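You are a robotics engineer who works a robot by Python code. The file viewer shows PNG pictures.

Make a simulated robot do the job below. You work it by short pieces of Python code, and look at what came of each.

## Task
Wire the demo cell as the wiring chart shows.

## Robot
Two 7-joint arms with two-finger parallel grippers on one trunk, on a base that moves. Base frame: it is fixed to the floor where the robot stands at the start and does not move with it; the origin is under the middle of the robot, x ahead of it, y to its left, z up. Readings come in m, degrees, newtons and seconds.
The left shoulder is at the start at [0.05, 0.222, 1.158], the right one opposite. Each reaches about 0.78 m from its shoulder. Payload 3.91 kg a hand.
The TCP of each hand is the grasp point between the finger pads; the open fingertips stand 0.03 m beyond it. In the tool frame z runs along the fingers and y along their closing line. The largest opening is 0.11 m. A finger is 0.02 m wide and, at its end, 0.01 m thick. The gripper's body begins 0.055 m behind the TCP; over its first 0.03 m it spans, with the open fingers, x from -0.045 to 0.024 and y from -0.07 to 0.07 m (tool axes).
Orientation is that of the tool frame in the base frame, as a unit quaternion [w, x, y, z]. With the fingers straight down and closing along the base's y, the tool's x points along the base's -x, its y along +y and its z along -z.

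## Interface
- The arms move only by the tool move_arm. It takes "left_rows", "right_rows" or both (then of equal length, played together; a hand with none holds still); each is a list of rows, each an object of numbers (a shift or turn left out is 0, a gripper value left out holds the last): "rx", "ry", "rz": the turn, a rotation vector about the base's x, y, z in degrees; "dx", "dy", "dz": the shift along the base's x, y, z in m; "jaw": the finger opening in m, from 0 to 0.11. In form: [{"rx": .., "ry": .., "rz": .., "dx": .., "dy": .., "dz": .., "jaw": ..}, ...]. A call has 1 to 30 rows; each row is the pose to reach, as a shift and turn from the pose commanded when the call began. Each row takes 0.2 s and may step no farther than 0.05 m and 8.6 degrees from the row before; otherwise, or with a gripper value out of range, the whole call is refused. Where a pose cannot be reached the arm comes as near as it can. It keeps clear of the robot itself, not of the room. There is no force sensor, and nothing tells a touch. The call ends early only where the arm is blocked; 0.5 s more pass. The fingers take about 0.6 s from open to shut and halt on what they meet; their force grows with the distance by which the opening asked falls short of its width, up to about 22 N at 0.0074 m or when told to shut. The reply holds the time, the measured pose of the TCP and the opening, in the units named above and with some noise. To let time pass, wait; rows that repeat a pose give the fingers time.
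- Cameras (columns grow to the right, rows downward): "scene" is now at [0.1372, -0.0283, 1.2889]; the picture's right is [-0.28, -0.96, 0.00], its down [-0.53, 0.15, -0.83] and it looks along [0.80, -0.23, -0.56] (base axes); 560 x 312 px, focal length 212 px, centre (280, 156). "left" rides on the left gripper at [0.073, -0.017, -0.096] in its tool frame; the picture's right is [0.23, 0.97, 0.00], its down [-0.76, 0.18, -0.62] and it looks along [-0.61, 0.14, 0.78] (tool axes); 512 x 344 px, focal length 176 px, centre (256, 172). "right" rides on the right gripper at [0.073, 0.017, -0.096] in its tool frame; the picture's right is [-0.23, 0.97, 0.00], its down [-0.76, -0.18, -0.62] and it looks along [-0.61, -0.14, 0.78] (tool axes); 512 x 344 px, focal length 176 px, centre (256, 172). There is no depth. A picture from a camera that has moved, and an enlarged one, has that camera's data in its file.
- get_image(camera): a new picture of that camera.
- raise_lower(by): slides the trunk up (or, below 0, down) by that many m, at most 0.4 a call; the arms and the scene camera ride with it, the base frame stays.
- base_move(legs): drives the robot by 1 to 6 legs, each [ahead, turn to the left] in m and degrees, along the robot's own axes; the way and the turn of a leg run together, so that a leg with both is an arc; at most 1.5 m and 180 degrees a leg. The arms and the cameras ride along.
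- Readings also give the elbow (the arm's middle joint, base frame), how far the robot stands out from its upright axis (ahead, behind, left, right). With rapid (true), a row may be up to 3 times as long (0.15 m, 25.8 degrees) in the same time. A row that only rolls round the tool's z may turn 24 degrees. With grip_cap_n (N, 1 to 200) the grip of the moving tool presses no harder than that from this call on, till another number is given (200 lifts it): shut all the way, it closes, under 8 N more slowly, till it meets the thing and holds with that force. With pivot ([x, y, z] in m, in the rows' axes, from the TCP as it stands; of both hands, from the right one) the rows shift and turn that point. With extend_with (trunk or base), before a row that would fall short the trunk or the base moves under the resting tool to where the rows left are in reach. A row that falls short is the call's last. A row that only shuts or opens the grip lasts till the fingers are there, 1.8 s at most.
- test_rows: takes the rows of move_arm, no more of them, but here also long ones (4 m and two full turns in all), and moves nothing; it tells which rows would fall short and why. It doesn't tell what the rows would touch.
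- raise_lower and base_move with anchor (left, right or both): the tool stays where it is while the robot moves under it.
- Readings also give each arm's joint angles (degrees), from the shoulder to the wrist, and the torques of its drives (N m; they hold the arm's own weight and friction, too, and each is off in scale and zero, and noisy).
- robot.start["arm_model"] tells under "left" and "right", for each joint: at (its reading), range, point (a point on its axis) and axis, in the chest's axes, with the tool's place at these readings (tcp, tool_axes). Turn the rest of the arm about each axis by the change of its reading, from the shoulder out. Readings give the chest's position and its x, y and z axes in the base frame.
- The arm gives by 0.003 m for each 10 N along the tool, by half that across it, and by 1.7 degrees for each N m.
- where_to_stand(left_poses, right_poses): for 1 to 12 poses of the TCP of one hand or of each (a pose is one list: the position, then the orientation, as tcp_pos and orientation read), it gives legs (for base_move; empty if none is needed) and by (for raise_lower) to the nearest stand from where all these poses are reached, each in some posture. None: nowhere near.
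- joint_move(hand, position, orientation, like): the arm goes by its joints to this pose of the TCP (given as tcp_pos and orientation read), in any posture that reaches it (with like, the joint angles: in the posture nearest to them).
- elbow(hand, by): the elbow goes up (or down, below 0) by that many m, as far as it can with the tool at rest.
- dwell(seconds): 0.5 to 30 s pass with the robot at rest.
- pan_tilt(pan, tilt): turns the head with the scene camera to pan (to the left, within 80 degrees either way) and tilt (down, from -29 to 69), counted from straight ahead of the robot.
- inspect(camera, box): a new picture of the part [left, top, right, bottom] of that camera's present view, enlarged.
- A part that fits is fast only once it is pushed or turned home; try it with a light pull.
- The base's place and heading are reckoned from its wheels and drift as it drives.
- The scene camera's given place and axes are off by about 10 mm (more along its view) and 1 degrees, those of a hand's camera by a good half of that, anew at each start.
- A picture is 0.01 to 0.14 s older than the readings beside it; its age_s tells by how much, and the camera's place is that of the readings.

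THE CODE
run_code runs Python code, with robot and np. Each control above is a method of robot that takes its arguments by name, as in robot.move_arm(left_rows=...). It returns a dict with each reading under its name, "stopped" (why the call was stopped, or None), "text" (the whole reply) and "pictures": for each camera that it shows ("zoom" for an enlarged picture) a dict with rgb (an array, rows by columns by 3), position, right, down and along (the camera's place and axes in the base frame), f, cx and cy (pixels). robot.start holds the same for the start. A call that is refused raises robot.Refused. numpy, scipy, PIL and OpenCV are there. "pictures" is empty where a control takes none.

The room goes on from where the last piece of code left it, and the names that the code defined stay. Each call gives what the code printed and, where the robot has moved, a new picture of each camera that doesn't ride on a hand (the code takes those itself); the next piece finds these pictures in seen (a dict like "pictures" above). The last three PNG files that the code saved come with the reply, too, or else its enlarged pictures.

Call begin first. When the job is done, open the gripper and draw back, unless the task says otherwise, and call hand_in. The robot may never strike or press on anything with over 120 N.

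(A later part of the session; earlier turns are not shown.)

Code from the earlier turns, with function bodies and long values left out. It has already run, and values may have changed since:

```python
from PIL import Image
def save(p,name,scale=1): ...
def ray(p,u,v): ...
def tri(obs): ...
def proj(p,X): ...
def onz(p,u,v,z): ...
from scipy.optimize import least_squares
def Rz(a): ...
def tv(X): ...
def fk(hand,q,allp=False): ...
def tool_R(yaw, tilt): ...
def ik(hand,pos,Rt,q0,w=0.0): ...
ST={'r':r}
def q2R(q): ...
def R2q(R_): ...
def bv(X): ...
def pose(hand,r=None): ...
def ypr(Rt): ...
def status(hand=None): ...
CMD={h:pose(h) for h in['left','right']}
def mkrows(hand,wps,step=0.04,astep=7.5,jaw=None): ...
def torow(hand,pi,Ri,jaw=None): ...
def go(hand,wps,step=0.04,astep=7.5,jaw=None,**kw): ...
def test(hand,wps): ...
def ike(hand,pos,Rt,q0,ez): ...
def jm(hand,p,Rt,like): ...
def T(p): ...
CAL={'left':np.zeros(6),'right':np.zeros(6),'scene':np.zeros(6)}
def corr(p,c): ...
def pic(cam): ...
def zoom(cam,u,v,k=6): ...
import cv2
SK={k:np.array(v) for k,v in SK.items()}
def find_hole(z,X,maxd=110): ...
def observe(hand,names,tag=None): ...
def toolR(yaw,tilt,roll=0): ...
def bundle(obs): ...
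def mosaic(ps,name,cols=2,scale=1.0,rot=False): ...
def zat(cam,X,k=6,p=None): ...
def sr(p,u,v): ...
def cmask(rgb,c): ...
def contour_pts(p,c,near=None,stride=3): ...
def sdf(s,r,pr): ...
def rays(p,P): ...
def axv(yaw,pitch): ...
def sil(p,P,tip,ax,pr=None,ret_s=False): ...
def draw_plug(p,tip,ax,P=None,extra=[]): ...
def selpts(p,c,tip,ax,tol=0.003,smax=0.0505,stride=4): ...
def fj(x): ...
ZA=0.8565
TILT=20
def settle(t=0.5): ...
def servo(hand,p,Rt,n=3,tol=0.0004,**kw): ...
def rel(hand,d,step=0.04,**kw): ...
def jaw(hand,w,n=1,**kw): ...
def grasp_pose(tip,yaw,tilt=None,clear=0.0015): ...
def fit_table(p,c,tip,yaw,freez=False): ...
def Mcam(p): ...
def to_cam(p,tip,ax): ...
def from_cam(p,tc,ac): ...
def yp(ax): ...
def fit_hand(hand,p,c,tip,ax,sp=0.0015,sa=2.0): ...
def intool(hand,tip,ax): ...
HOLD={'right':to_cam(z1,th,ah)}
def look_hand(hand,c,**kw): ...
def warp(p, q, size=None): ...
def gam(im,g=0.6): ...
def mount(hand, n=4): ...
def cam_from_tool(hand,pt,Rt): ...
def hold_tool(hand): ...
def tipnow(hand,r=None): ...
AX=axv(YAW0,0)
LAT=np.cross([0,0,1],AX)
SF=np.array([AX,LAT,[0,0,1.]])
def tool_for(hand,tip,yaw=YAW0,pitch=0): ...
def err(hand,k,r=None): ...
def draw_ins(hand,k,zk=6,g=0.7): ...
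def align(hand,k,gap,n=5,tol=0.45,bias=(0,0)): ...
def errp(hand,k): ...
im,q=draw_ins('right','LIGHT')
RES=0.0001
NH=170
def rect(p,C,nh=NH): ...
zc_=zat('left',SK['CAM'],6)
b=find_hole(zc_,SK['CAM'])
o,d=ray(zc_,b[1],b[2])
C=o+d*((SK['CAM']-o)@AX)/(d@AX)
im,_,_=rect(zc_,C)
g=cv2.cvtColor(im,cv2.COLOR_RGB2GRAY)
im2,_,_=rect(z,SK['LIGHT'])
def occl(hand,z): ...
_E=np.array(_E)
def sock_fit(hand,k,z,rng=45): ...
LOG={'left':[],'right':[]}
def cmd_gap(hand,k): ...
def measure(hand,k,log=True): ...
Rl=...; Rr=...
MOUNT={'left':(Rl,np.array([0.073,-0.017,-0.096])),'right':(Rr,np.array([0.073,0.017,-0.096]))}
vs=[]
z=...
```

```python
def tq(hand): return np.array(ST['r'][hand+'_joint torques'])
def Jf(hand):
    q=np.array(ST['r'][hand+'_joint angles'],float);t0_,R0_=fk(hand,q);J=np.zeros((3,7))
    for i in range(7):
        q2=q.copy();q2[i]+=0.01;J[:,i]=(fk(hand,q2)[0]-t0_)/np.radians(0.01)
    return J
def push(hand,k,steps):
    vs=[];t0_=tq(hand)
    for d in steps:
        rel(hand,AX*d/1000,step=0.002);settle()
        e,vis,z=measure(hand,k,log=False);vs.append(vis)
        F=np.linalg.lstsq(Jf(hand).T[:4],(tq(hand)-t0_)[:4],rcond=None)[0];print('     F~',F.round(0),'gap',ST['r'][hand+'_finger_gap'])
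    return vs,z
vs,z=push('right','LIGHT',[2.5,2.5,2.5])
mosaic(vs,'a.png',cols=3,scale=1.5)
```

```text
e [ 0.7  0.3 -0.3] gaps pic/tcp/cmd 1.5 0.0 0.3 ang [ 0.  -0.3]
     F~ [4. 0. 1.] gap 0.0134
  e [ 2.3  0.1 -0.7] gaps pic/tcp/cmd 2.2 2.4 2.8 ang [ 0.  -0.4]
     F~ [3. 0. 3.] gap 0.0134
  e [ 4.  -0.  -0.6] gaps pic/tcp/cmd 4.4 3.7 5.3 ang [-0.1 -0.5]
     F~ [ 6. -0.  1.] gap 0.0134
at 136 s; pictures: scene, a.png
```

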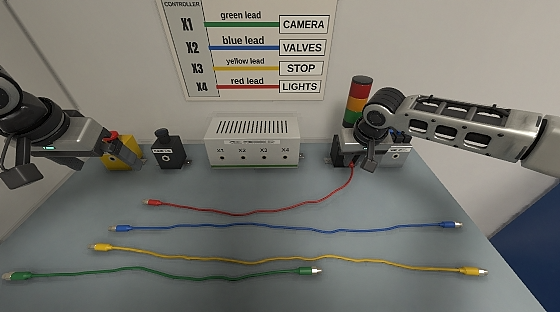

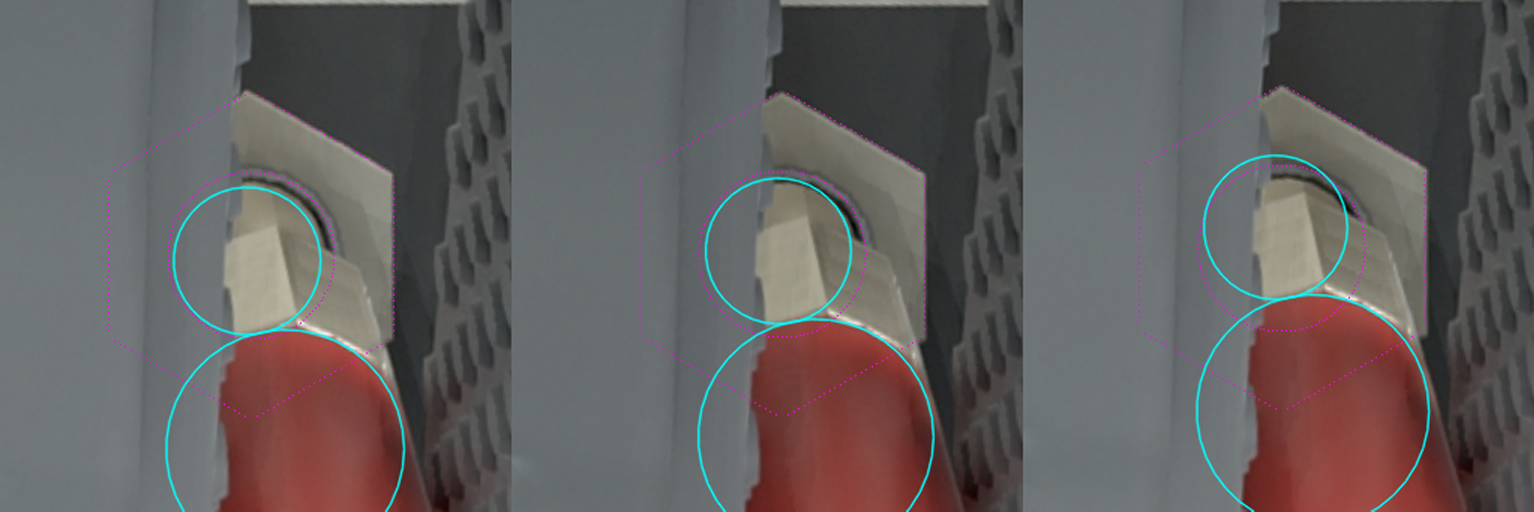

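```python
vs,z=push('right','LIGHT',[2.5,2,2])
mosaic(vs,'a.png',cols=3,scale=1.5)
```

```text
e [ 4.5 -0.1 -0.6] gaps pic/tcp/cmd 3.9 5.1 7.8 ang [-0.1 -0.7]
     F~ [4. 1. 0.] gap 0.0134
pose err [-0.0033  0.0001 -0.0004] time: 138.0
left_tcp_pos: [0.704, -0.0626, 1.0212]
left_orientation: [0.19, 0.114, 0.975, -0.022]
left_finger_gap: 0.1101
left_joint angles: [82.1, 76.4, -77.0, 114.7, 76.8, -78.3, 39.0]
left_joint torques: [7.76, 1.85, 5.52, 1.13, -0.18, 0.15, 0.04]
left_elbow: [0.439, 0.1635, 1.17]
right_tcp_pos: 
  e [ 5.4  0.6 -0.2] gaps pic/tcp/cmd 4.7 6.1 9.8 ang [-0.1 -0.9]
     F~ [ 7.  1. -1.] gap 0.0134
pose err [-0.0048 -0.     -0.0003] time: 139.0
left_tcp_pos: [0.7039, -0.0626, 1.0213]
left_orientation: [0.19, 0.114, 0.975, -0.022]
left_finger_gap: 0.1101
left_joint angles: [82.1, 76.4, -77.0, 114.7, 76.8, -78.3, 39.0]
left_joint torques: [8.18, 1.8, 5.69, 0.82, -0.15, 0.19, 0.01]
left_elbow: [0.439, 0.1635, 1.17]
right_tcp_pos: 
  e [ 6.   0.8 -0.2] gaps pic/tcp/cmd 6.1 5.8 11.8 ang [-0.2 -1.1]
     F~ [ 8.  1. -0.] gap 0.0134
at 140 s; pictures: scene, a.png
```

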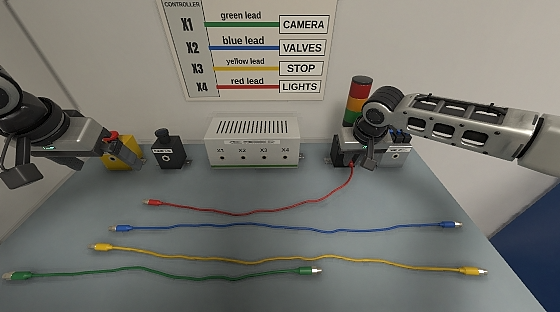

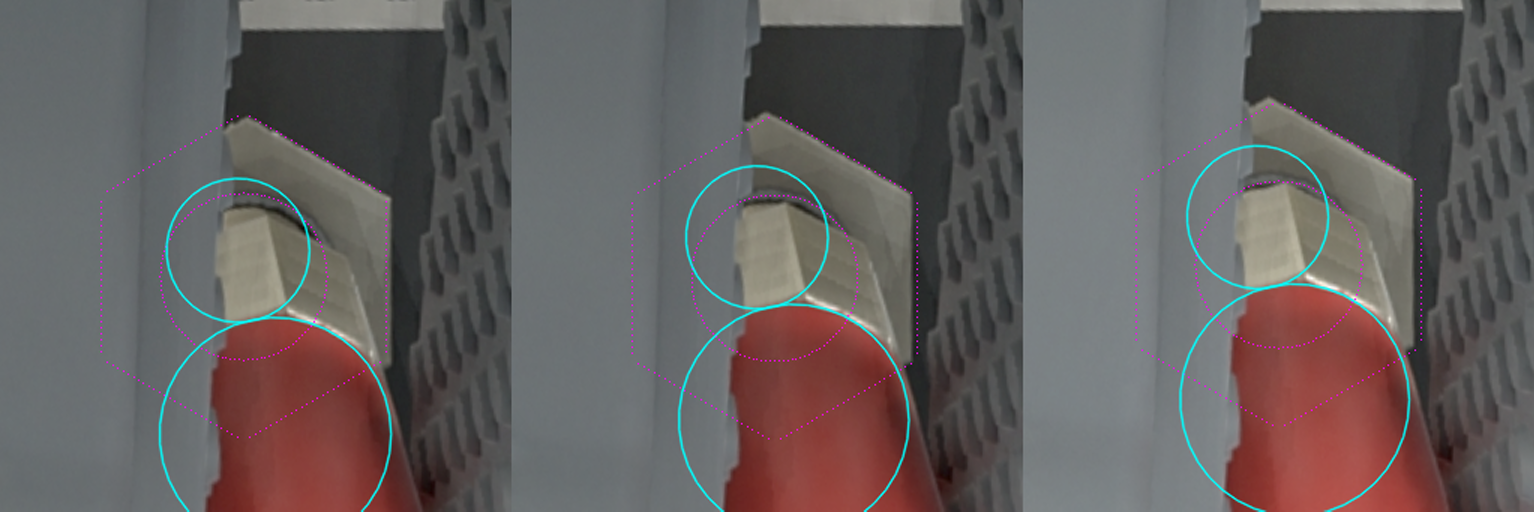

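```python
r=ST['r'];print(r['chest position'],r['chest axes'],r['robot x, y, heading'],r['right_joint angles'],r['right_joint torques'])
qa=[81.0, 39.4, -91.0, 86.7, 67.8, -69.6, 50.5]
print('fk delta',(fk('right',r['right_joint angles'])[0]-fk('right',qa)[0])*1000, 'chest delta',(tv(r['chest position'])-tv([0.189, -0.2965, 1.1762]))*1000)
rel('right',-AX*0.004,step=0.002);settle()
e,vis,z=measure('right','LIGHT',log=False)
go('left',[([0.73,-0.1,1.0],tool_R(-40,25)),([0.75,-0.24,0.96],tool_R(-72,25))],step=0.03,astep=6);settle()
status()
zs=zat('left',SK['LIGHT']-0.012*AX,6);Image.fromarray(zs['rgb'][::-1,::-1]).resize((1024,688),Image.LANCZOS).save('a.png')
save(pic('left'),'b.png',1.5)
```

```text
[0.1878, -0.2964, 1.1755] [[0.9727, -0.2319, 0.0012], [0.2319, 0.9727, 0.0], [-0.0012, 0.0002, 1.0]] [0.1893, -0.2909, -13.4] [80.9, 37.7, -90.4, 82.8, 69.4, -70.0, 47.8] [17.61, 1.24, 8.0, -2.08, -2.26, 2.27, 0.0]
fk delta [ 9.3314 -0.9442 -0.7806] chest delta [-1.1908 -0.1787 -0.7   ]
  e [ 5.9  0.4 -0.3] gaps pic/tcp/cmd 6.0 5.8 7.8 ang [-0.1 -0.7]
left [ 0.7498 -0.2409  0.9613] [-72.   24.9   0. ] gap 0.1101 q [77.3, 24.4, -80.8, 88.3, 82.5, -69.0, -9.9] elb [0.576 0.082 1.122]
right [ 0.8218 -0.4432  0.9217] [ 0.9 19.6 -0.1] gap 0.0134 q [80.6, 38.1, -90.5, 83.5, 68.6, -69.5, 48.4] elb [ 0.544 -0.636  1.14 ]
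chest [ 0.2519 -0.2434  1.1783] t 144.4 stopped None
at 144 s; pictures: scene, a.png, b.png
```

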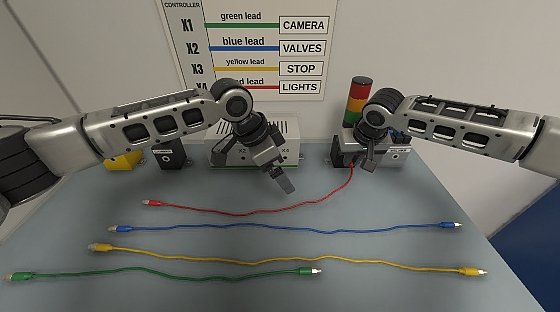

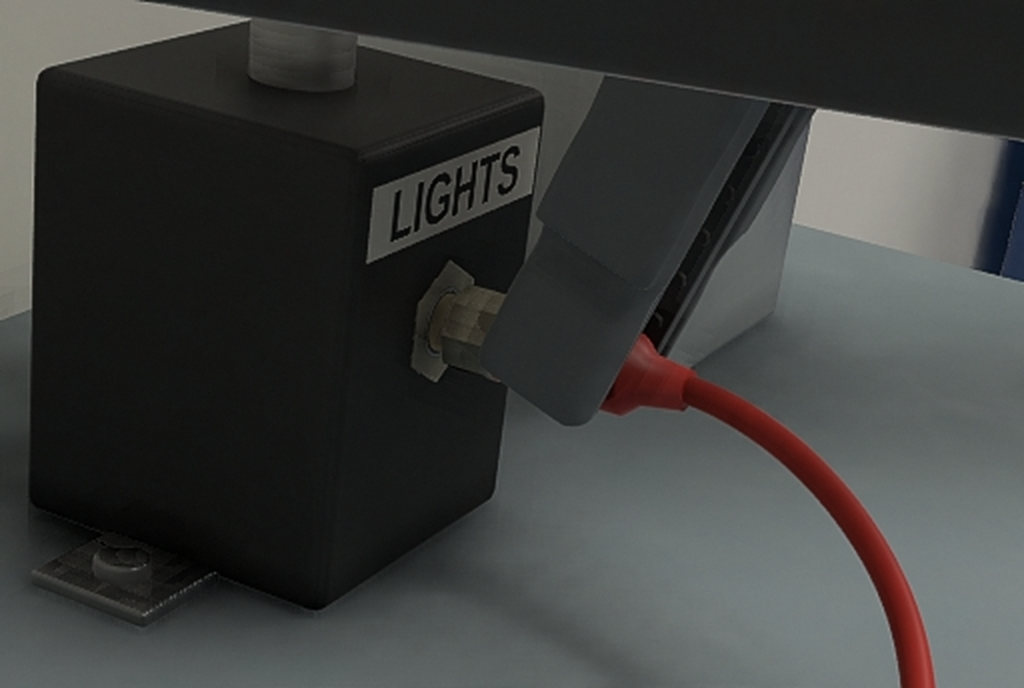

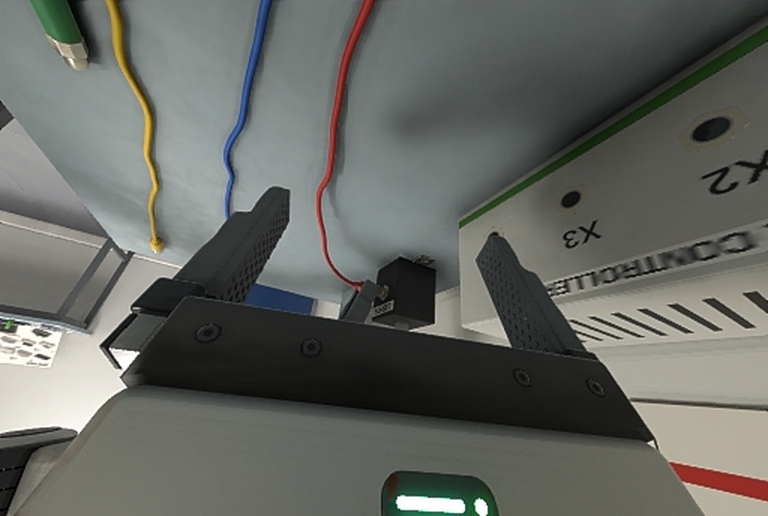

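```python
def Jp(hand):
    q=np.array(ST['r'][hand+'_joint angles'],float);t,a=hold_tool(hand)
    def f(q): p,R_=fk(hand,q);return p+R_@t*0.6
    J=np.zeros((3,7))
    for i in range(7):
        q2=q.copy();q2[i]+=0.01;J[:,i]=(f(q2)-f(q))/np.radians(0.01)
    return J
def force(hand,t0_):
    W=1/np.array([0.6,0.6,0.4,0.4,0.08,0.08,0.08])
    return np.linalg.lstsq(Jp(hand).T*W[:,None],(tq(hand)-t0_)*W,rcond=None)[0]
TQ0={'right':np.array([16.0,2.0,6.5,0.5,-0.15,0.15,0.0])}
def side(cam,k,crop=110):
    z=zat(cam,SK[k]-0.012*AX,6);u,v=proj(z,SK[k]-0.012*AX);u=int(np.clip(u,crop,z['rgb'].shape[1]-crop));v=int(np.clip(v,crop*0.7,z['rgb'].shape[0]-crop*0.7))
    im=z['rgb'][v-int(crop*0.7):v+int(crop*0.7),u-crop:u+crop]
    return gam(im[::-1,::-1] if cam!='scene' else im,0.6)
vs=[];ss=[]
print(tq('right'))
for d in [3,2,2,2]:
    r=robot.move_arm(right_rows=[torow('right',CMD['right'][0]+AX*d/1000*f,CMD['right'][1]) for f in(0.5,1)]);CMD['right']=(CMD['right'][0]+AX*d/1000,CMD['right'][1]);print(r['stopped']);settle()
    e,vis,z=measure('right','LIGHT',log=False);vs.append(vis);ss.append(side('left','LIGHT'))
    print('   ',tq('right'),force('right',TQ0['right']).round(0))
    if e[0]>8.6: break
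mosaic(vs,'a.png',cols=4,scale=1.1);mosaic(ss,'b.png',cols=2,scale=3)
```

```text
[16.12  1.53  7.16 -0.68 -1.18  1.18  0.03]
None
  e [ 6.5 -0.1 -0.9] gaps pic/tcp/cmd 7.1 5.9 10.8 ang [-0.2 -0.8]
    [17.12  0.42  7.66 -1.26 -1.6   1.96 -0.03] [14.  2. -4.]
None
  e [ 9.1  0.1 -0.7] gaps pic/tcp/cmd 9.7 8.5 12.8 ang [-0.1 -0.7]
    [16.32  1.2   7.19 -1.4  -1.67  1.83  0.02] [14.  1. -6.]
at 147 s; pictures: scene, a.png, b.png
```

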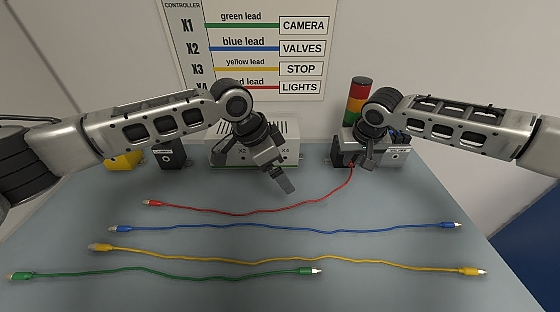

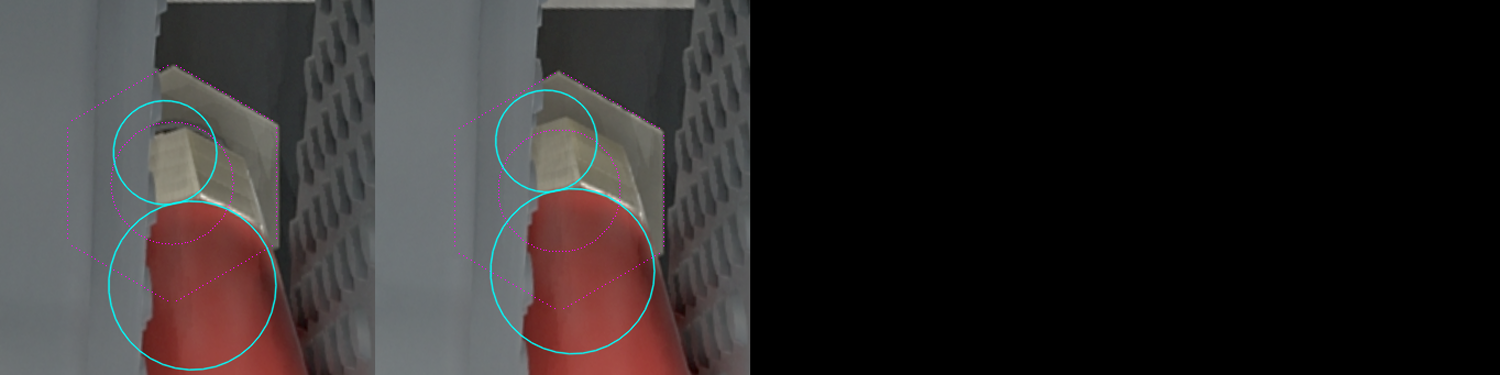

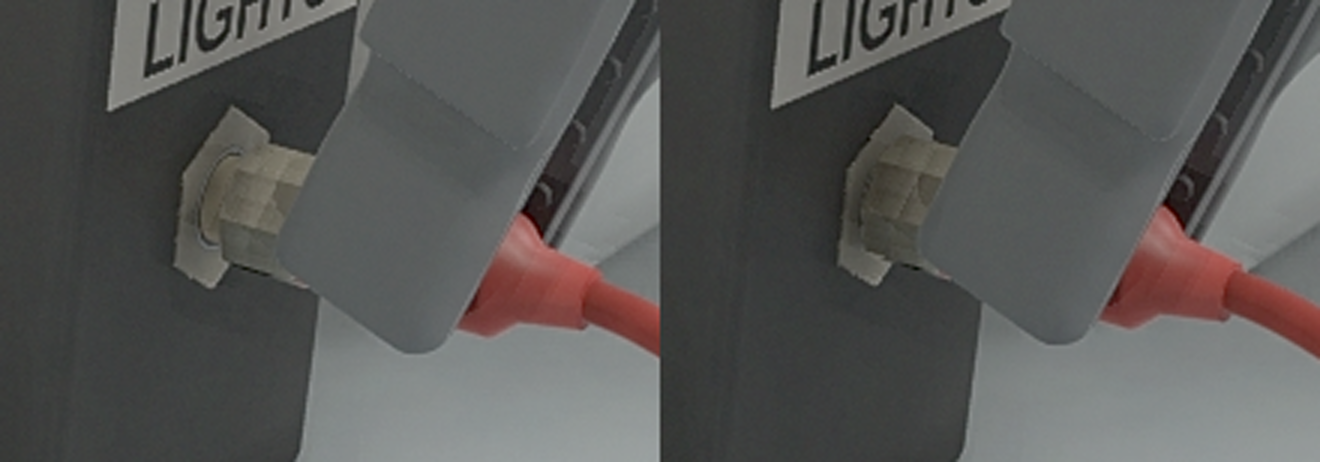

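```python
def nudge(hand,d):
    d=np.array(d,float);n=max(1,int(np.ceil(np.linalg.norm(d)/0.002)))
    r=robot.move_arm(**{hand+'_rows':[torow(hand,CMD[hand][0]+d*(i+1)/n,CMD[hand][1]) for i in range(n)]});ST['r']=r
    CMD[hand]=(CMD[hand][0]+d,CMD[hand][1])
    if r['stopped']: print('STOPPED',r['stopped']);CMD[hand]=pose(hand)
    settle();return r
vs=[];ss=[]
for d in [2,-5.5,-1.5,-1]:
    nudge('right',AX*d/1000)
    e,vis,z=measure('right','LIGHT',log=False);vs.append(vis);ss.append(side('left','LIGHT'))
    print('   ',tq('right'),force('right',TQ0['right']).round(0))
mosaic(vs,'a.png',cols=4,scale=1.1);mosaic(ss,'b.png',cols=2,scale=3)
```

```text
e [10.1 -0.1 -0.8] gaps pic/tcp/cmd 10.0 10.1 14.8 ang [-0.3 -0.8]
    [17.45  1.33  7.75 -1.54 -1.93  2.14  0.01] [16.  1. -5.]
  e [ 9.5 -0.  -0.4] gaps pic/tcp/cmd 9.0 10.1 9.3 ang [ 0.  -0.3]
    [15.51  1.2   6.66  0.29 -0.58  0.59  0.02] [ 4.  0. -2.]
  e [10.1  0.2 -0.4] gaps pic/tcp/cmd 10.0 10.1 7.8 ang [-0.2 -0. ]
    [14.27  1.56  5.85  1.09  0.08 -0.08  0.06] [-1.  0. -2.]
  e [ 9.8  0.1 -0.4] gaps pic/tcp/cmd 10.1 9.6 6.8 ang [-0.2 -0. ]
    [14.3   1.8   5.77  1.1   0.1  -0.05  0.06] [-1.  0. -2.]
at 151 s; pictures: scene, a.png, b.png
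```

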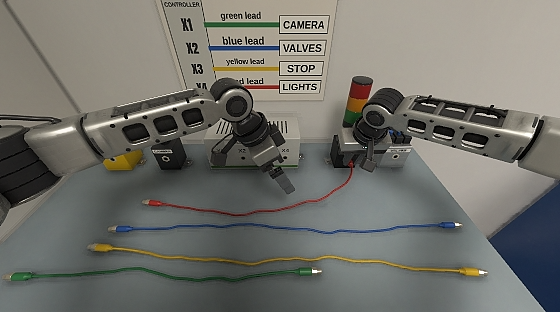

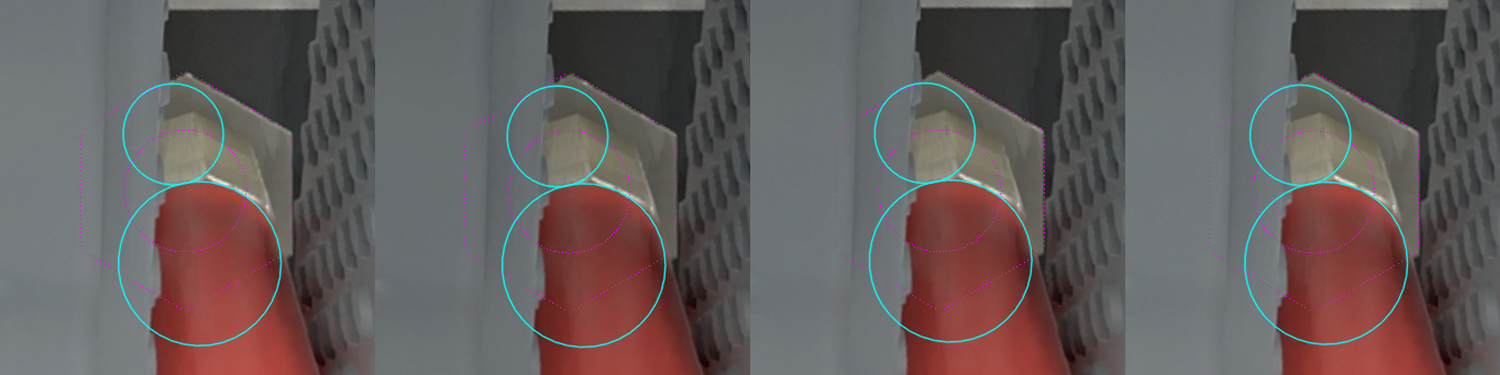

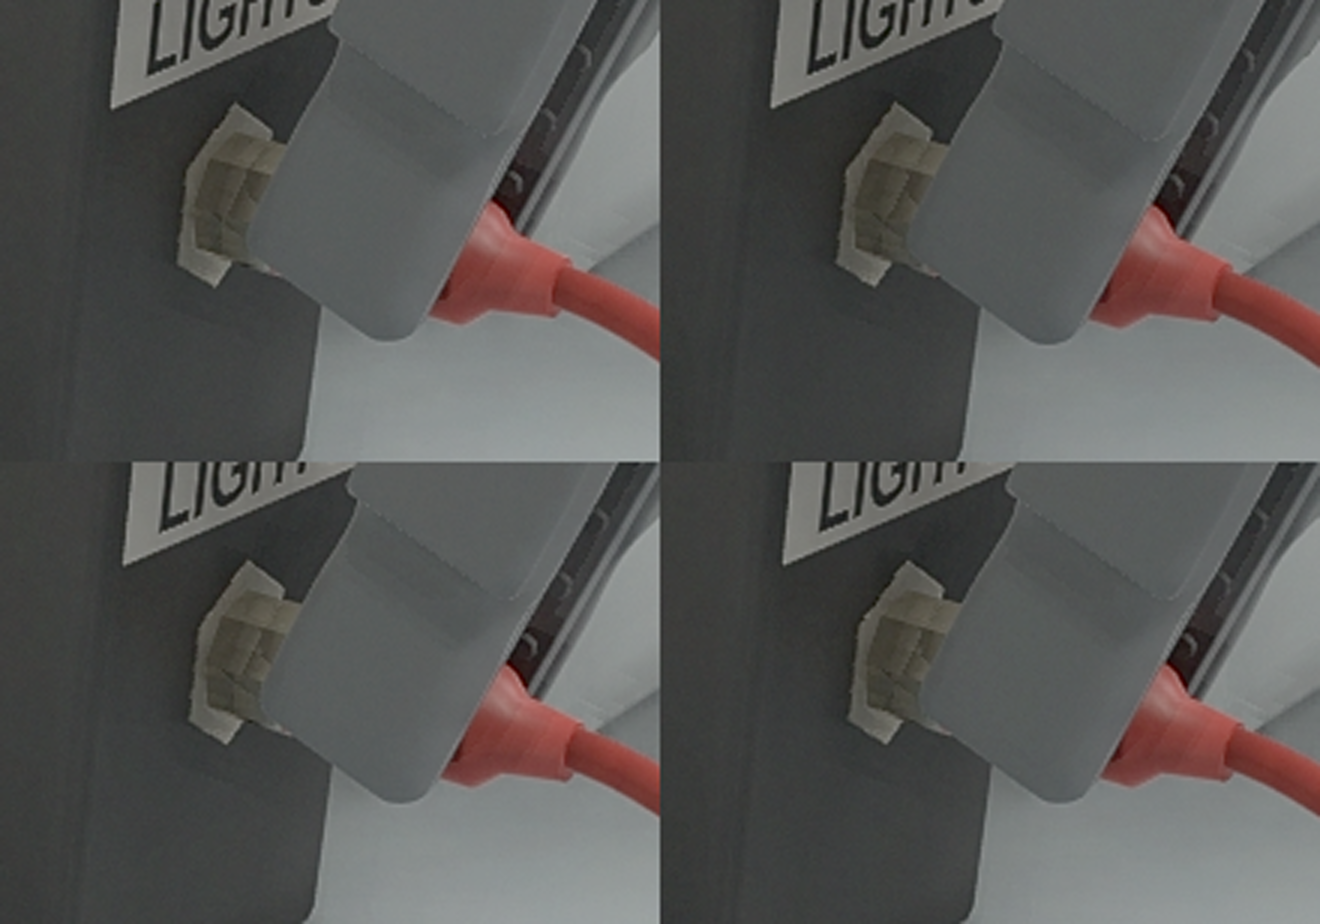

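```python
def depth_img(hand,z,e):
    t,a=from_cam(z,*HOLD[hand]);C=t-SF.T@e/1000;d=C-z['position'];d/=np.linalg.norm(d)
    n=np.cross(a,d);sol=np.linalg.solve(np.array([a,-d,n]).T,z['position']-t);return -sol[0]*1000
def step(hand,k,d):
    nudge(hand,AX*d/1000);e,vis,z=measure(hand,k,log=False);F=force(hand,TQ0[hand]);D=depth_img(hand,z,e)
    print('      -> depth',round(D,2),'F',F.round(0));return D,F,vis
vs=[];ss=[]
for d in [7,2,2,-10,-3]:
    D,F,vis=step('right','LIGHT',d);vs.append(vis);ss.append(side('left','LIGHT'))
mosaic(ss,'b.png',cols=3,scale=2.2)
```

```text
e [ 9.8 -0.4 -0.8] gaps pic/tcp/cmd 10.1 9.5 13.8 ang [-0.2 -0.7]
      -> depth 8.74 F [13.  2. -5.]
  e [ 9.6 -0.3 -0.7] gaps pic/tcp/cmd 10.2 9.0 15.8 ang [-0.1 -0.8]
      -> depth 8.74 F [18.  2. -7.]
  e [ 9.2 -0.7 -0.8] gaps pic/tcp/cmd 9.4 9.1 17.8 ang [-0.2 -1.1]
      -> depth 8.14 F [23.  3. -8.]
  e [ 9.8 -0.1 -0.6] gaps pic/tcp/cmd 10.4 9.1 7.8 ang [-0.2 -0. ]
      -> depth 8.88 F [ 1.  2. -2.]
  e [10.2 -0.1 -0.7] gaps pic/tcp/cmd 11.5 9.0 4.8 ang [-0.1  0.3]
      -> depth 9.02 F [-6.  1. -1.]
at 157 s; pictures: scene, b.png
```

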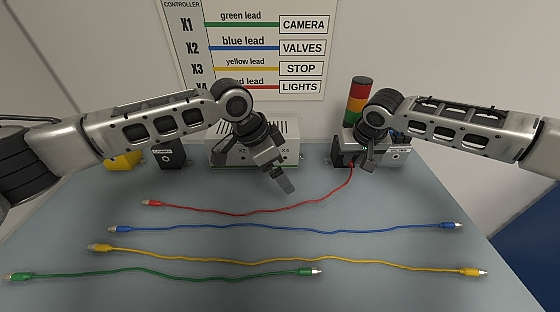

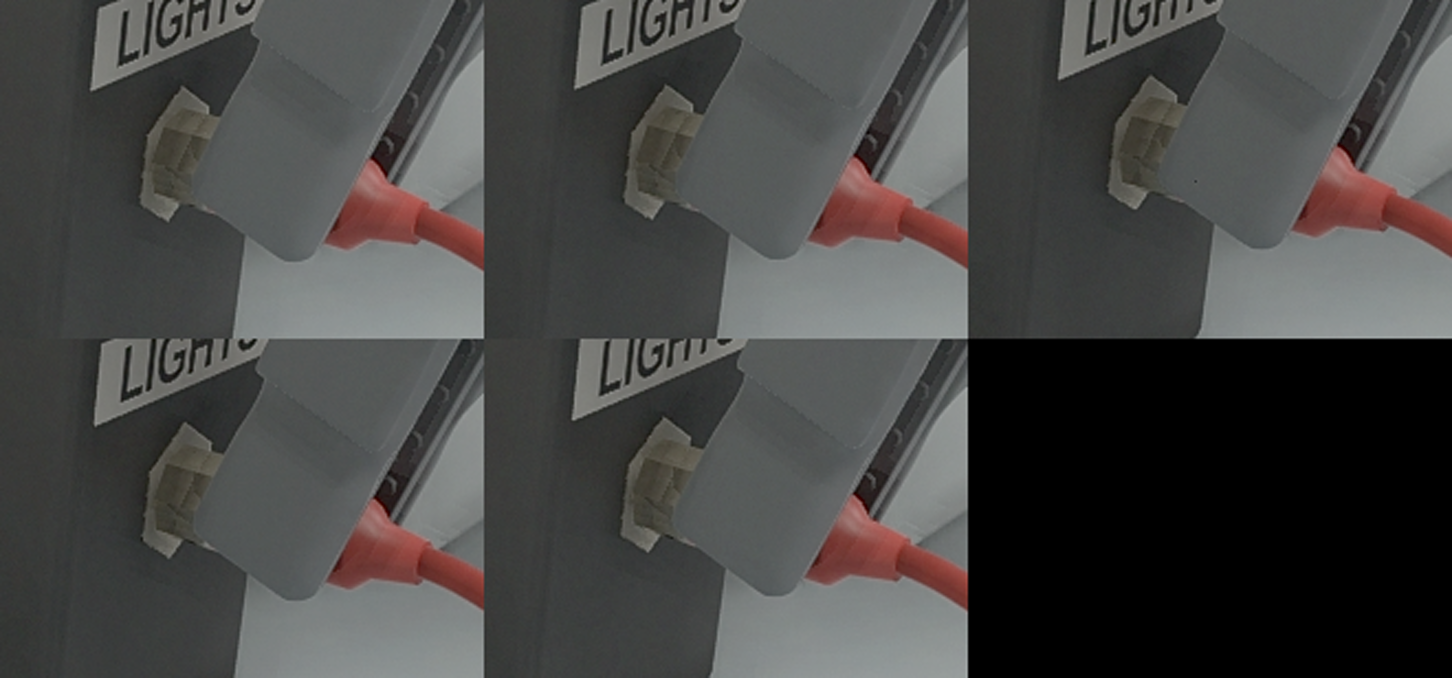

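```python
nudge('right',AX*0.0035)
jaw('right',0.04);settle()
go('right',[(CMD['right'][0]+[-0.012,0,0.04],CMD['right'][1])],step=0.015);settle()
s1=side('left','LIGHT',150)
go('right',[([0.70,-0.56,1.02],tool_R(0,TILT))])
go('left',[([0.72,-0.15,1.0],tool_R(0,TILT)),([0.70,0.0,0.98],tool_R(60,TILT))],jaw=0.04);settle()
S=pic('scene');save(S,'a.png',2);Image.fromarray(s1).resize((900,630)).save('b.png');save(pic('left'),'c.png',2)
status()
```

```text
left [0.6996 0.0007 0.9787] [60.  19.9 -0.3] gap 0.0398 q [78.3, 48.5, -79.6, 110.4, 65.7, -103.9, 118.4] elb [0.51  0.188 1.135]
right [ 0.7001 -0.5601  1.021 ] [-0.1 20.2  0.1] gap 0.0402 q [87.8, 71.7, -83.4, 115.6, 77.3, -79.9, 44.6] elb [ 0.414 -0.742  1.176]
chest [ 0.2516 -0.2445  1.1788] t 166.3 stopped None
at 166 s; pictures: scene, a.png, b.png, c.png
```

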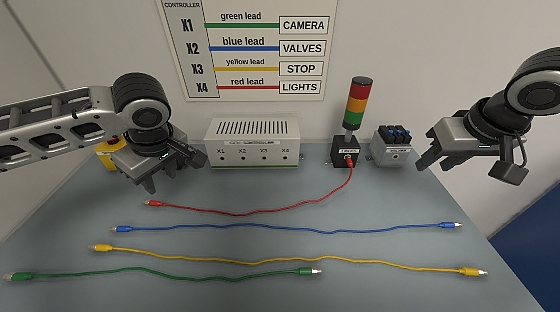

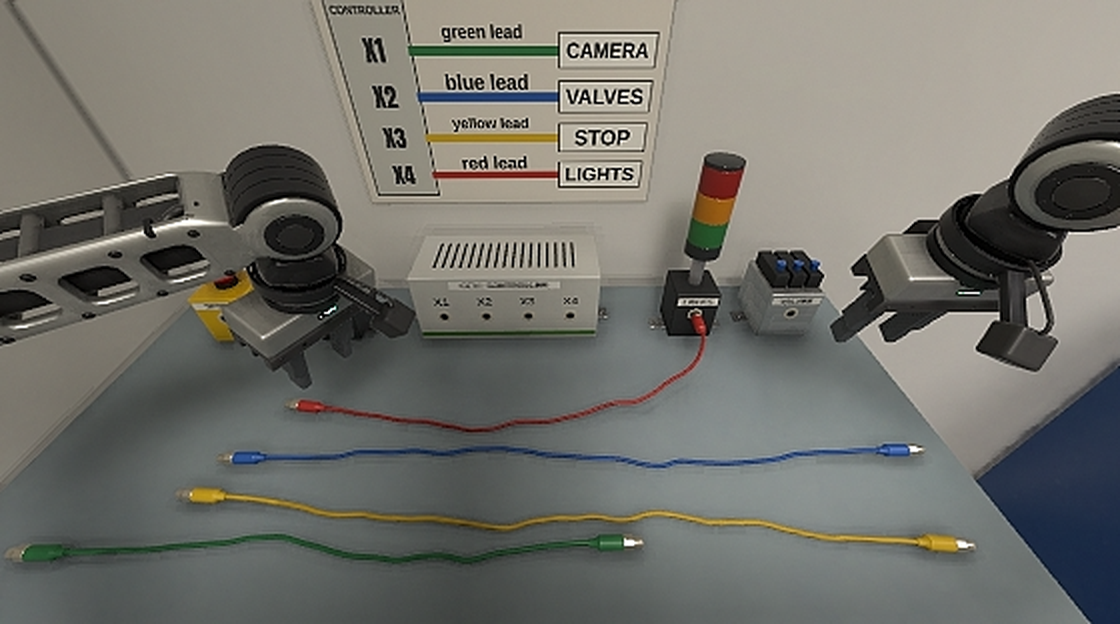

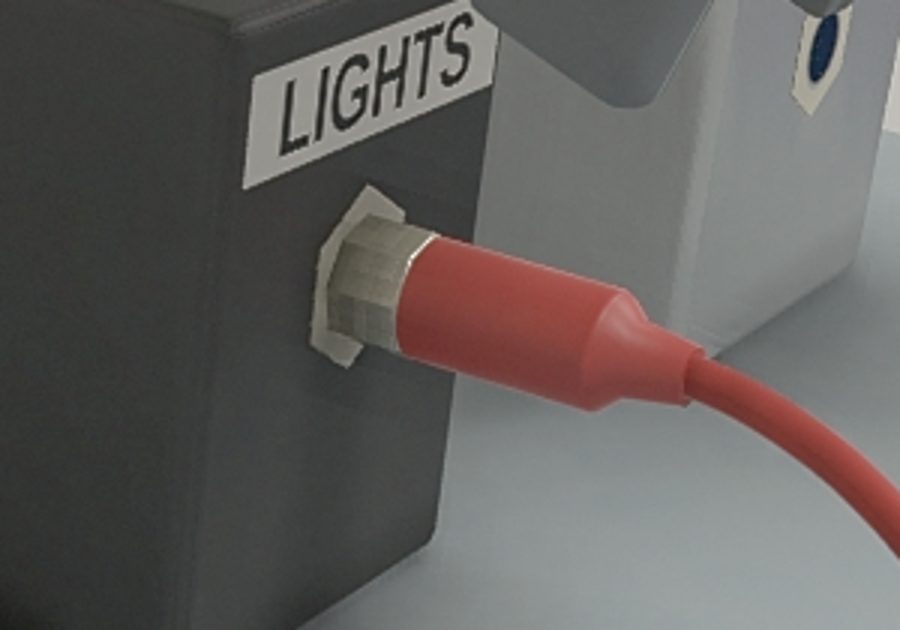

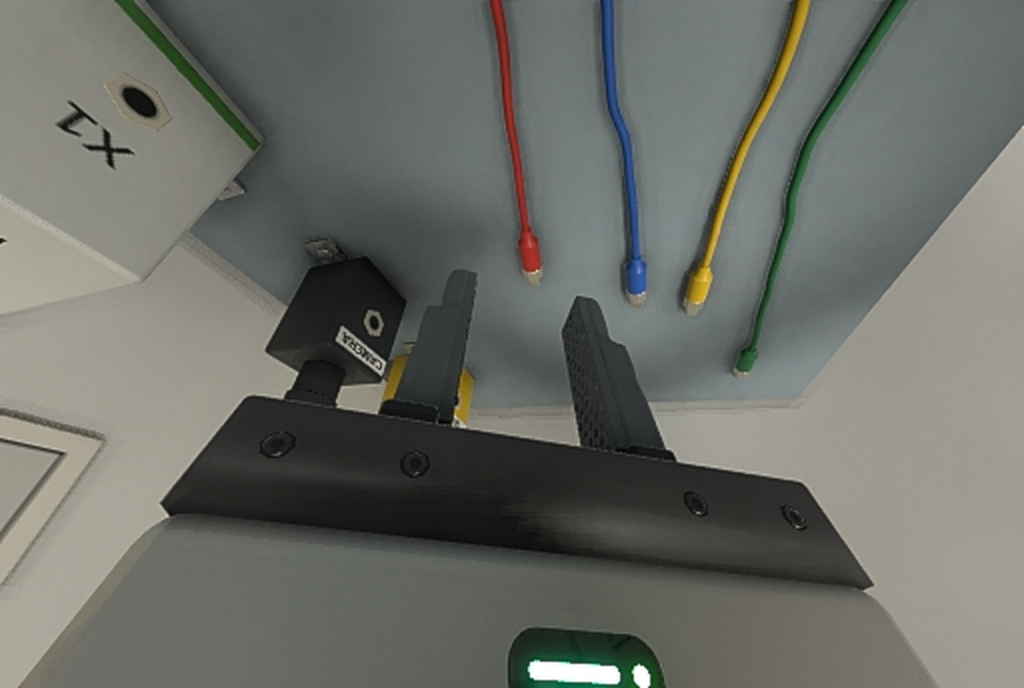

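```python
OFF={'left':[],'right':[]}
def rawcam(hand,pt,Rt):
    M=Rt@MOUNT[hand][0];return dict(position=pt+Rt@MOUNT[hand][1],right=M[:,0],down=M[:,1],along=M[:,2])
def logoff(hand,p):
    pt,Rt=pose(hand);OFF[hand].append(pt-CMD[hand][0])
    M=Mcam(p['raw']);Rp=M@MOUNT[hand][0].T;OFF[hand].append(p['raw']['position']-Rp@MOUNT[hand][1]-CMD[hand][0])
def moff(hand): return np.mean(OFF[hand][-8:],0) if OFF[hand] else np.zeros(3)
def zbest(hand,X,k):
    # zoom whose place is the commanded one plus the mean offset of the last readings
    z=zat(hand,X,k);logoff(hand,z);raw=dict(z['raw']);Rp=Mcam(raw)@MOUNT[hand][0].T
    raw['position']=CMD[hand][0]+moff(hand)+Rp@MOUNT[hand][1];return corr(raw,CAL[hand])
def guess(p,tipuv,rearuv):
    a=onz(p,*tipuv,ZA);b=onz(p,*rearuv,ZA);d=a-b;yaw=np.degrees(np.arctan2(d[1],d[0]));return (a+b)/2+axv(yaw,0)*0.026,yaw
def hover(hand,c,tip,yaw,w=0.04,hs=(0.055,0.025),tilt=None):
    OFF[hand]=[];ims=[]
    for h in hs:
        gp,Rg=grasp_pose(tip,yaw,tilt);go(hand,[(gp+[0,0,h]-moff(hand),Rg)],jaw=w,step=0.03,astep=6);settle()
        z=zbest(hand,tip-0.028*axv(yaw,0),4);tip,yaw,e,P=fit_table(z,c,tip,yaw);print('fit',tip,round(yaw,1),round(e,2),len(P),'off',(moff(hand)*1000).round(1))
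        q=dict(z);q['rgb']=gam(z['rgb'],0.7);ims.append(draw_plug(q,tip,axv(yaw,0),P))
    status(hand);return tip,yaw,ims
p=pic('left');tip,yaw=guess(p,(535/2,279/2),(526/2,230/2));print(tip,yaw)
tip,yaw,ims=hover('left','r',tip,yaw);mosaic(ims,'a.png',scale=1.4)
```

```text
[0.7259 0.0964 0.8565] 83.46608457801585
fit [0.727  0.0963 0.8565] 82.5 0.19 57 off [-0.2  0.3 -1.7]
fit [0.7272 0.0973 0.8565] 82.8 0.17 57 off [-0.5  0.4 -1. ]
left [0.7215 0.0574 0.9094] [82.6 19.8 -0.1] gap 0.0398 q [72.1, 49.2, -82.1, 96.2, 62.5, -98.1, 128.9] elb [0.502 0.189 1.114]
chest [ 0.2525 -0.2441  1.1765] t 169.2 stopped None
at 169 s; pictures: scene, a.png
```

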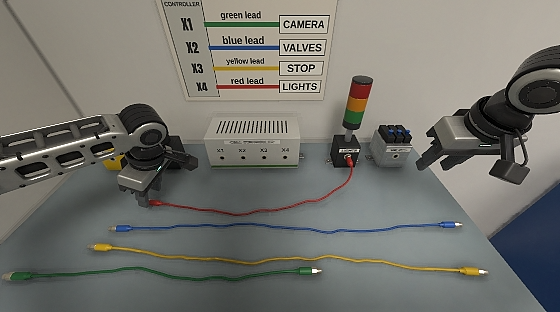

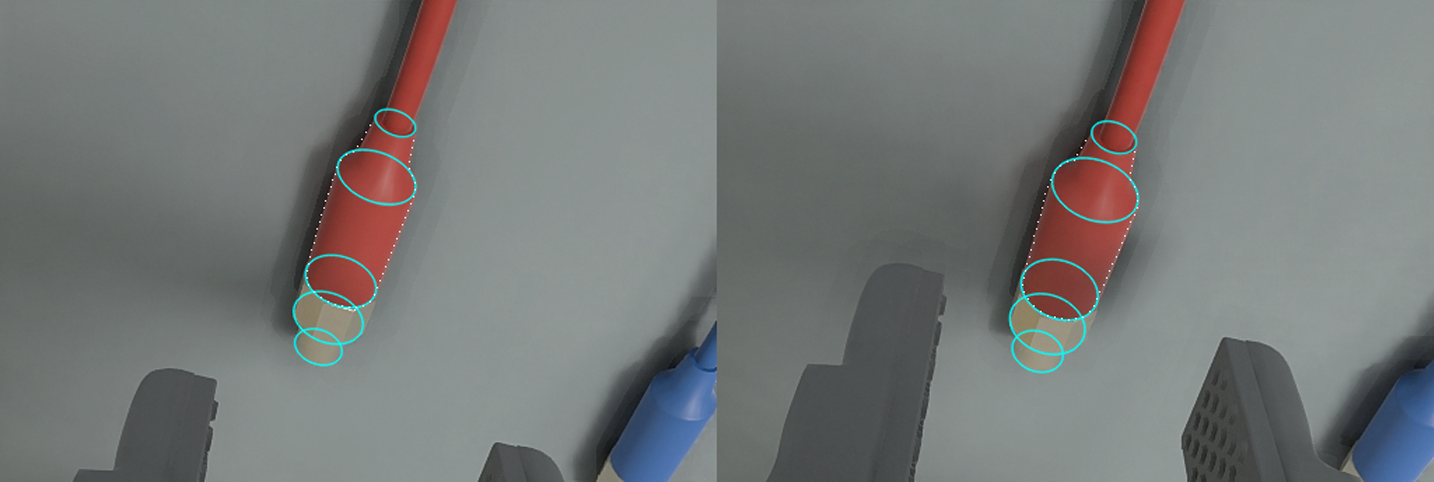

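```python
def fit_lat(hand,z,c,t,a):
    pt,Rt=pose(hand);yv=Rt[:,1];sg=1 if hand=='right' else -1
    cc=cam_from_tool(hand,np.zeros(3),np.eye(3));cc.update(f=z['f'],cx=z['cx'],cy=z['cy'])
    A=np.array(proj(cc,[0.01,sg*0.0065,0.03]));B=np.array(proj(cc,[0.01,sg*0.0065,0.0]))
    n=np.array([-(B-A)[1],(B-A)[0]]);n/=np.linalg.norm(n)
    if (np.array(proj(cc,[0.01,0,0.02]))-A)@n<0: n=-n
    x=np.zeros(2);up=np.cross(a,yv)
    for tol in(0.002,0.0008):
        P=selpts(z,c,t+x[0]*yv+x[1]*up,a,tol=tol,stride=2);P=P[((P-A)@n>16)]
        s=least_squares(lambda y:np.r_[sil(z,P,t+y[0]*yv+y[1]*up,a)*1000,y[1]*1000],x,loss='cauchy',f_scale=0.15,x_scale=1e-3);x=s.x
    return t+x[0]*yv+x[1]*up,x*1000,P
def show_hold(hand,z,P=None):
    q=dict(z);q['rgb']=gam(z['rgb'],0.6);return draw_plug(q,*from_cam(z,*HOLD[hand]),P)
def zhold(hand):
    c=cam_from_tool(hand,np.zeros(3),np.eye(3));c.update(f=175.5);t,a=hold_tool(hand);return zoom(hand,*proj(c,t-0.029*a),6)
def grasp(hand,c,tip,yaw,tilt=None,clear=0.0015):
    gp,Rg=grasp_pose(tip,yaw,tilt,clear)
    go(hand,[(gp+[0,0,0.007]-moff(hand),Rg)],step=0.01);settle();logoff(hand,pic(hand))
    go(hand,[(gp-moff(hand),Rg)],step=0.004);settle()
    z0=zbest(hand,tip-0.028*axv(yaw,0),5);tip,yaw,e,P=fit_table(z0,c,tip,yaw);print('fit',tip,round(yaw,1),round(e,2),'free z',fit_table(z0,c,tip,yaw,True)[0])
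    HOLD[hand]=to_cam(z0,tip,axv(yaw,0));im0=show_hold(hand,z0,P);t,a=hold_tool(hand);print('tool',(t*1000).round(1),a)
    print('gap',jaw(hand,0.0));settle()
    t[1]=0;a[1]=0;a/=np.linalg.norm(a);HOLD[hand]=to_cam(cam_from_tool(hand,np.zeros(3),np.eye(3)),t,a)
    rel(hand,[0,0,0.01],step=0.005);rel(hand,[0,0,0.03],step=0.015);settle()
    z=zhold(hand);im1=show_hold(hand,z);t,a=from_cam(z,*HOLD[hand]);t2,x,P=fit_lat(hand,z,c,t,a);print('lat/up shift',x.round(2),len(P))
    HOLD[hand]=to_cam(z,t2,a);status(hand)
    return [im0,im1,show_hold(hand,z,P),gam(z['rgb'],0.6)]
ims=grasp('left','r',tip,yaw);mosaic(ims,'a.png',scale=1.3)
```

```text
fit [0.7271 0.0971 0.8565] 82.6 0.15 free z [0.7271 0.0962 0.8572]
tool [-26.9   0.3  37.8] [-0.9405  0.0007  0.3399]
gap 0.0121
lat/up shift [0.57 0.43] 123
left [0.7217 0.0605 0.9229] [82.7 19.8  0. ] gap 0.0121 q [74.0, 49.8, -82.1, 96.9, 63.9, -99.5, 128.6] elb [0.502 0.189 1.121]
chest [ 0.2524 -0.2447  1.1741] t 175.4 stopped None
at 175 s; pictures: scene, a.png
```

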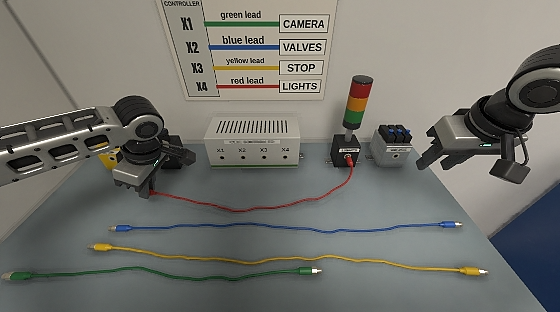

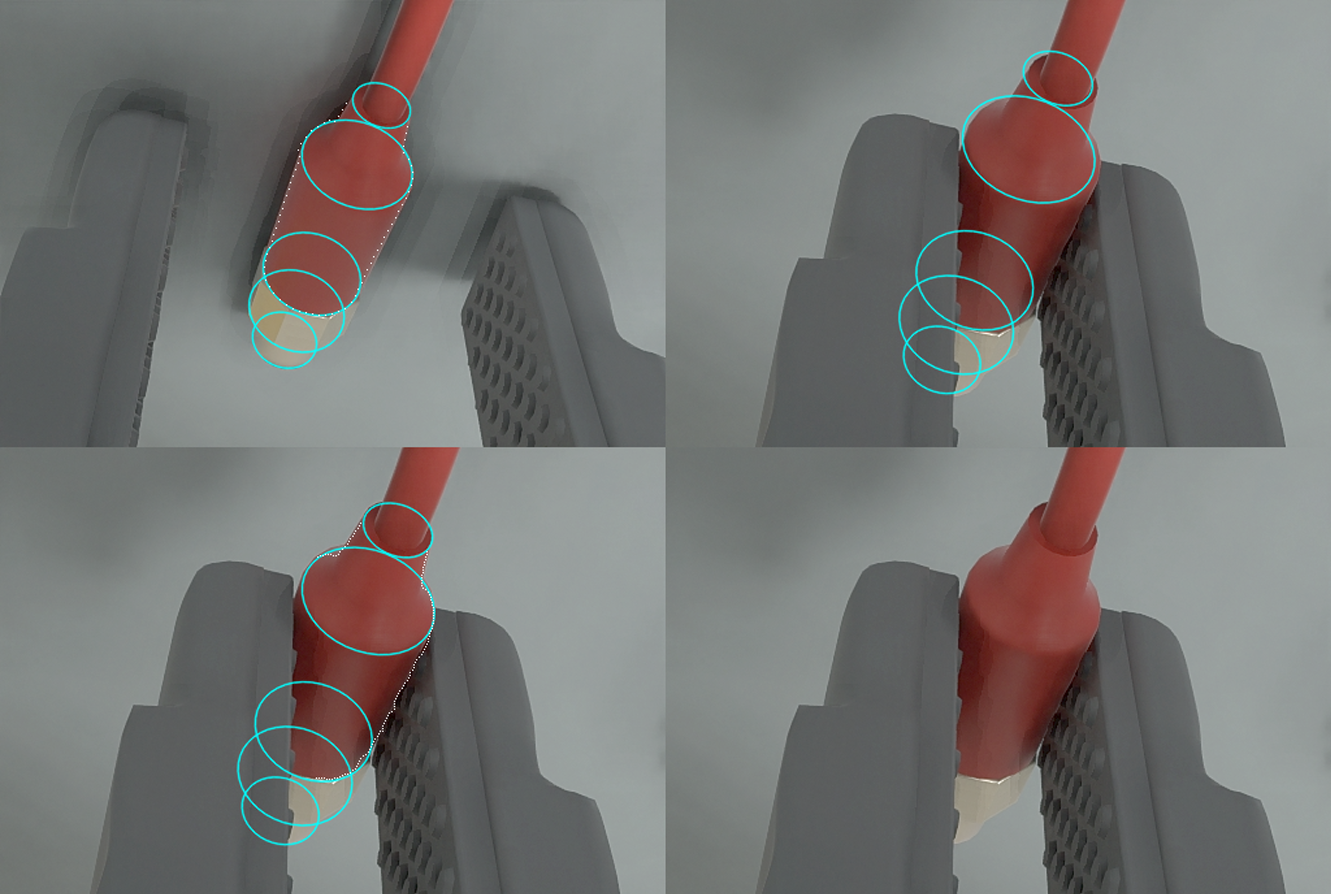

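```python
def approach(hand,k,via,bias=(0,0)):
    p1,R1=tool_for(hand,SK[k]-0.045*AX+[0,0,0.008]);p2,R2=tool_for(hand,SK[k]-0.010*AX)
    go(hand,list(via)+[(p1,R1)],step=0.02,astep=5);go(hand,[(p2,R2)],step=0.012);settle()
    zh=zhold(hand);imh=show_hold(hand,zh);t,a=from_cam(zh,*HOLD[hand])
    LOG[hand]=[];vs=[]
    for i,g in enumerate([6,3.5,3.5,3.5,3.5]):
        e,vis,z=measure(hand,k);vs.append(vis)
        d=np.array([-g,bias[0],bias[1]])-e
        if i>=2 and np.abs(d[1:]).max()<0.35: break
        if np.abs(d[1:]).max()>4.3: print('far off');break
        if i>=2: d[0]=0
        nudge(hand,SF.T@d/1000)
    TQ0[hand]=tq(hand);status(hand)
    mosaic(vs,'a.png',cols=len(vs),scale=1500/341/max(3,len(vs)));Image.fromarray(imh).resize((768,516)).save('b.png')
    return e
e=approach('left','X4',[([0.745,-0.04,0.95],tool_R(45,TILT)),([0.755,-0.18,0.95],tool_R(10,TILT))])
```

```text
e [-9.5  0.1 -1.8] gaps pic/tcp/cmd -9.6 -9.4 -10.0 ang [0.  0.2]
  e [-6.1  0.1  0.1] gaps pic/tcp/cmd -5.8 -6.4 -6.5 ang [0.  0.2]
  e [-3.5 -0.1  0.3] gaps pic/tcp/cmd -3.0 -4.2 -4.0 ang [-0.   0.1]
left [ 0.8104 -0.2642  0.9221] [ 0.7 19.9 -0.1] gap 0.0121 q [78.9, 4.5, -88.1, 66.8, 61.3, -77.9, 65.7] elb [ 0.595 -0.022  1.122]
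chest [ 0.252  -0.245   1.1781] t 183.9 stopped None
at 184 s; pictures: scene, a.png, b.png
```

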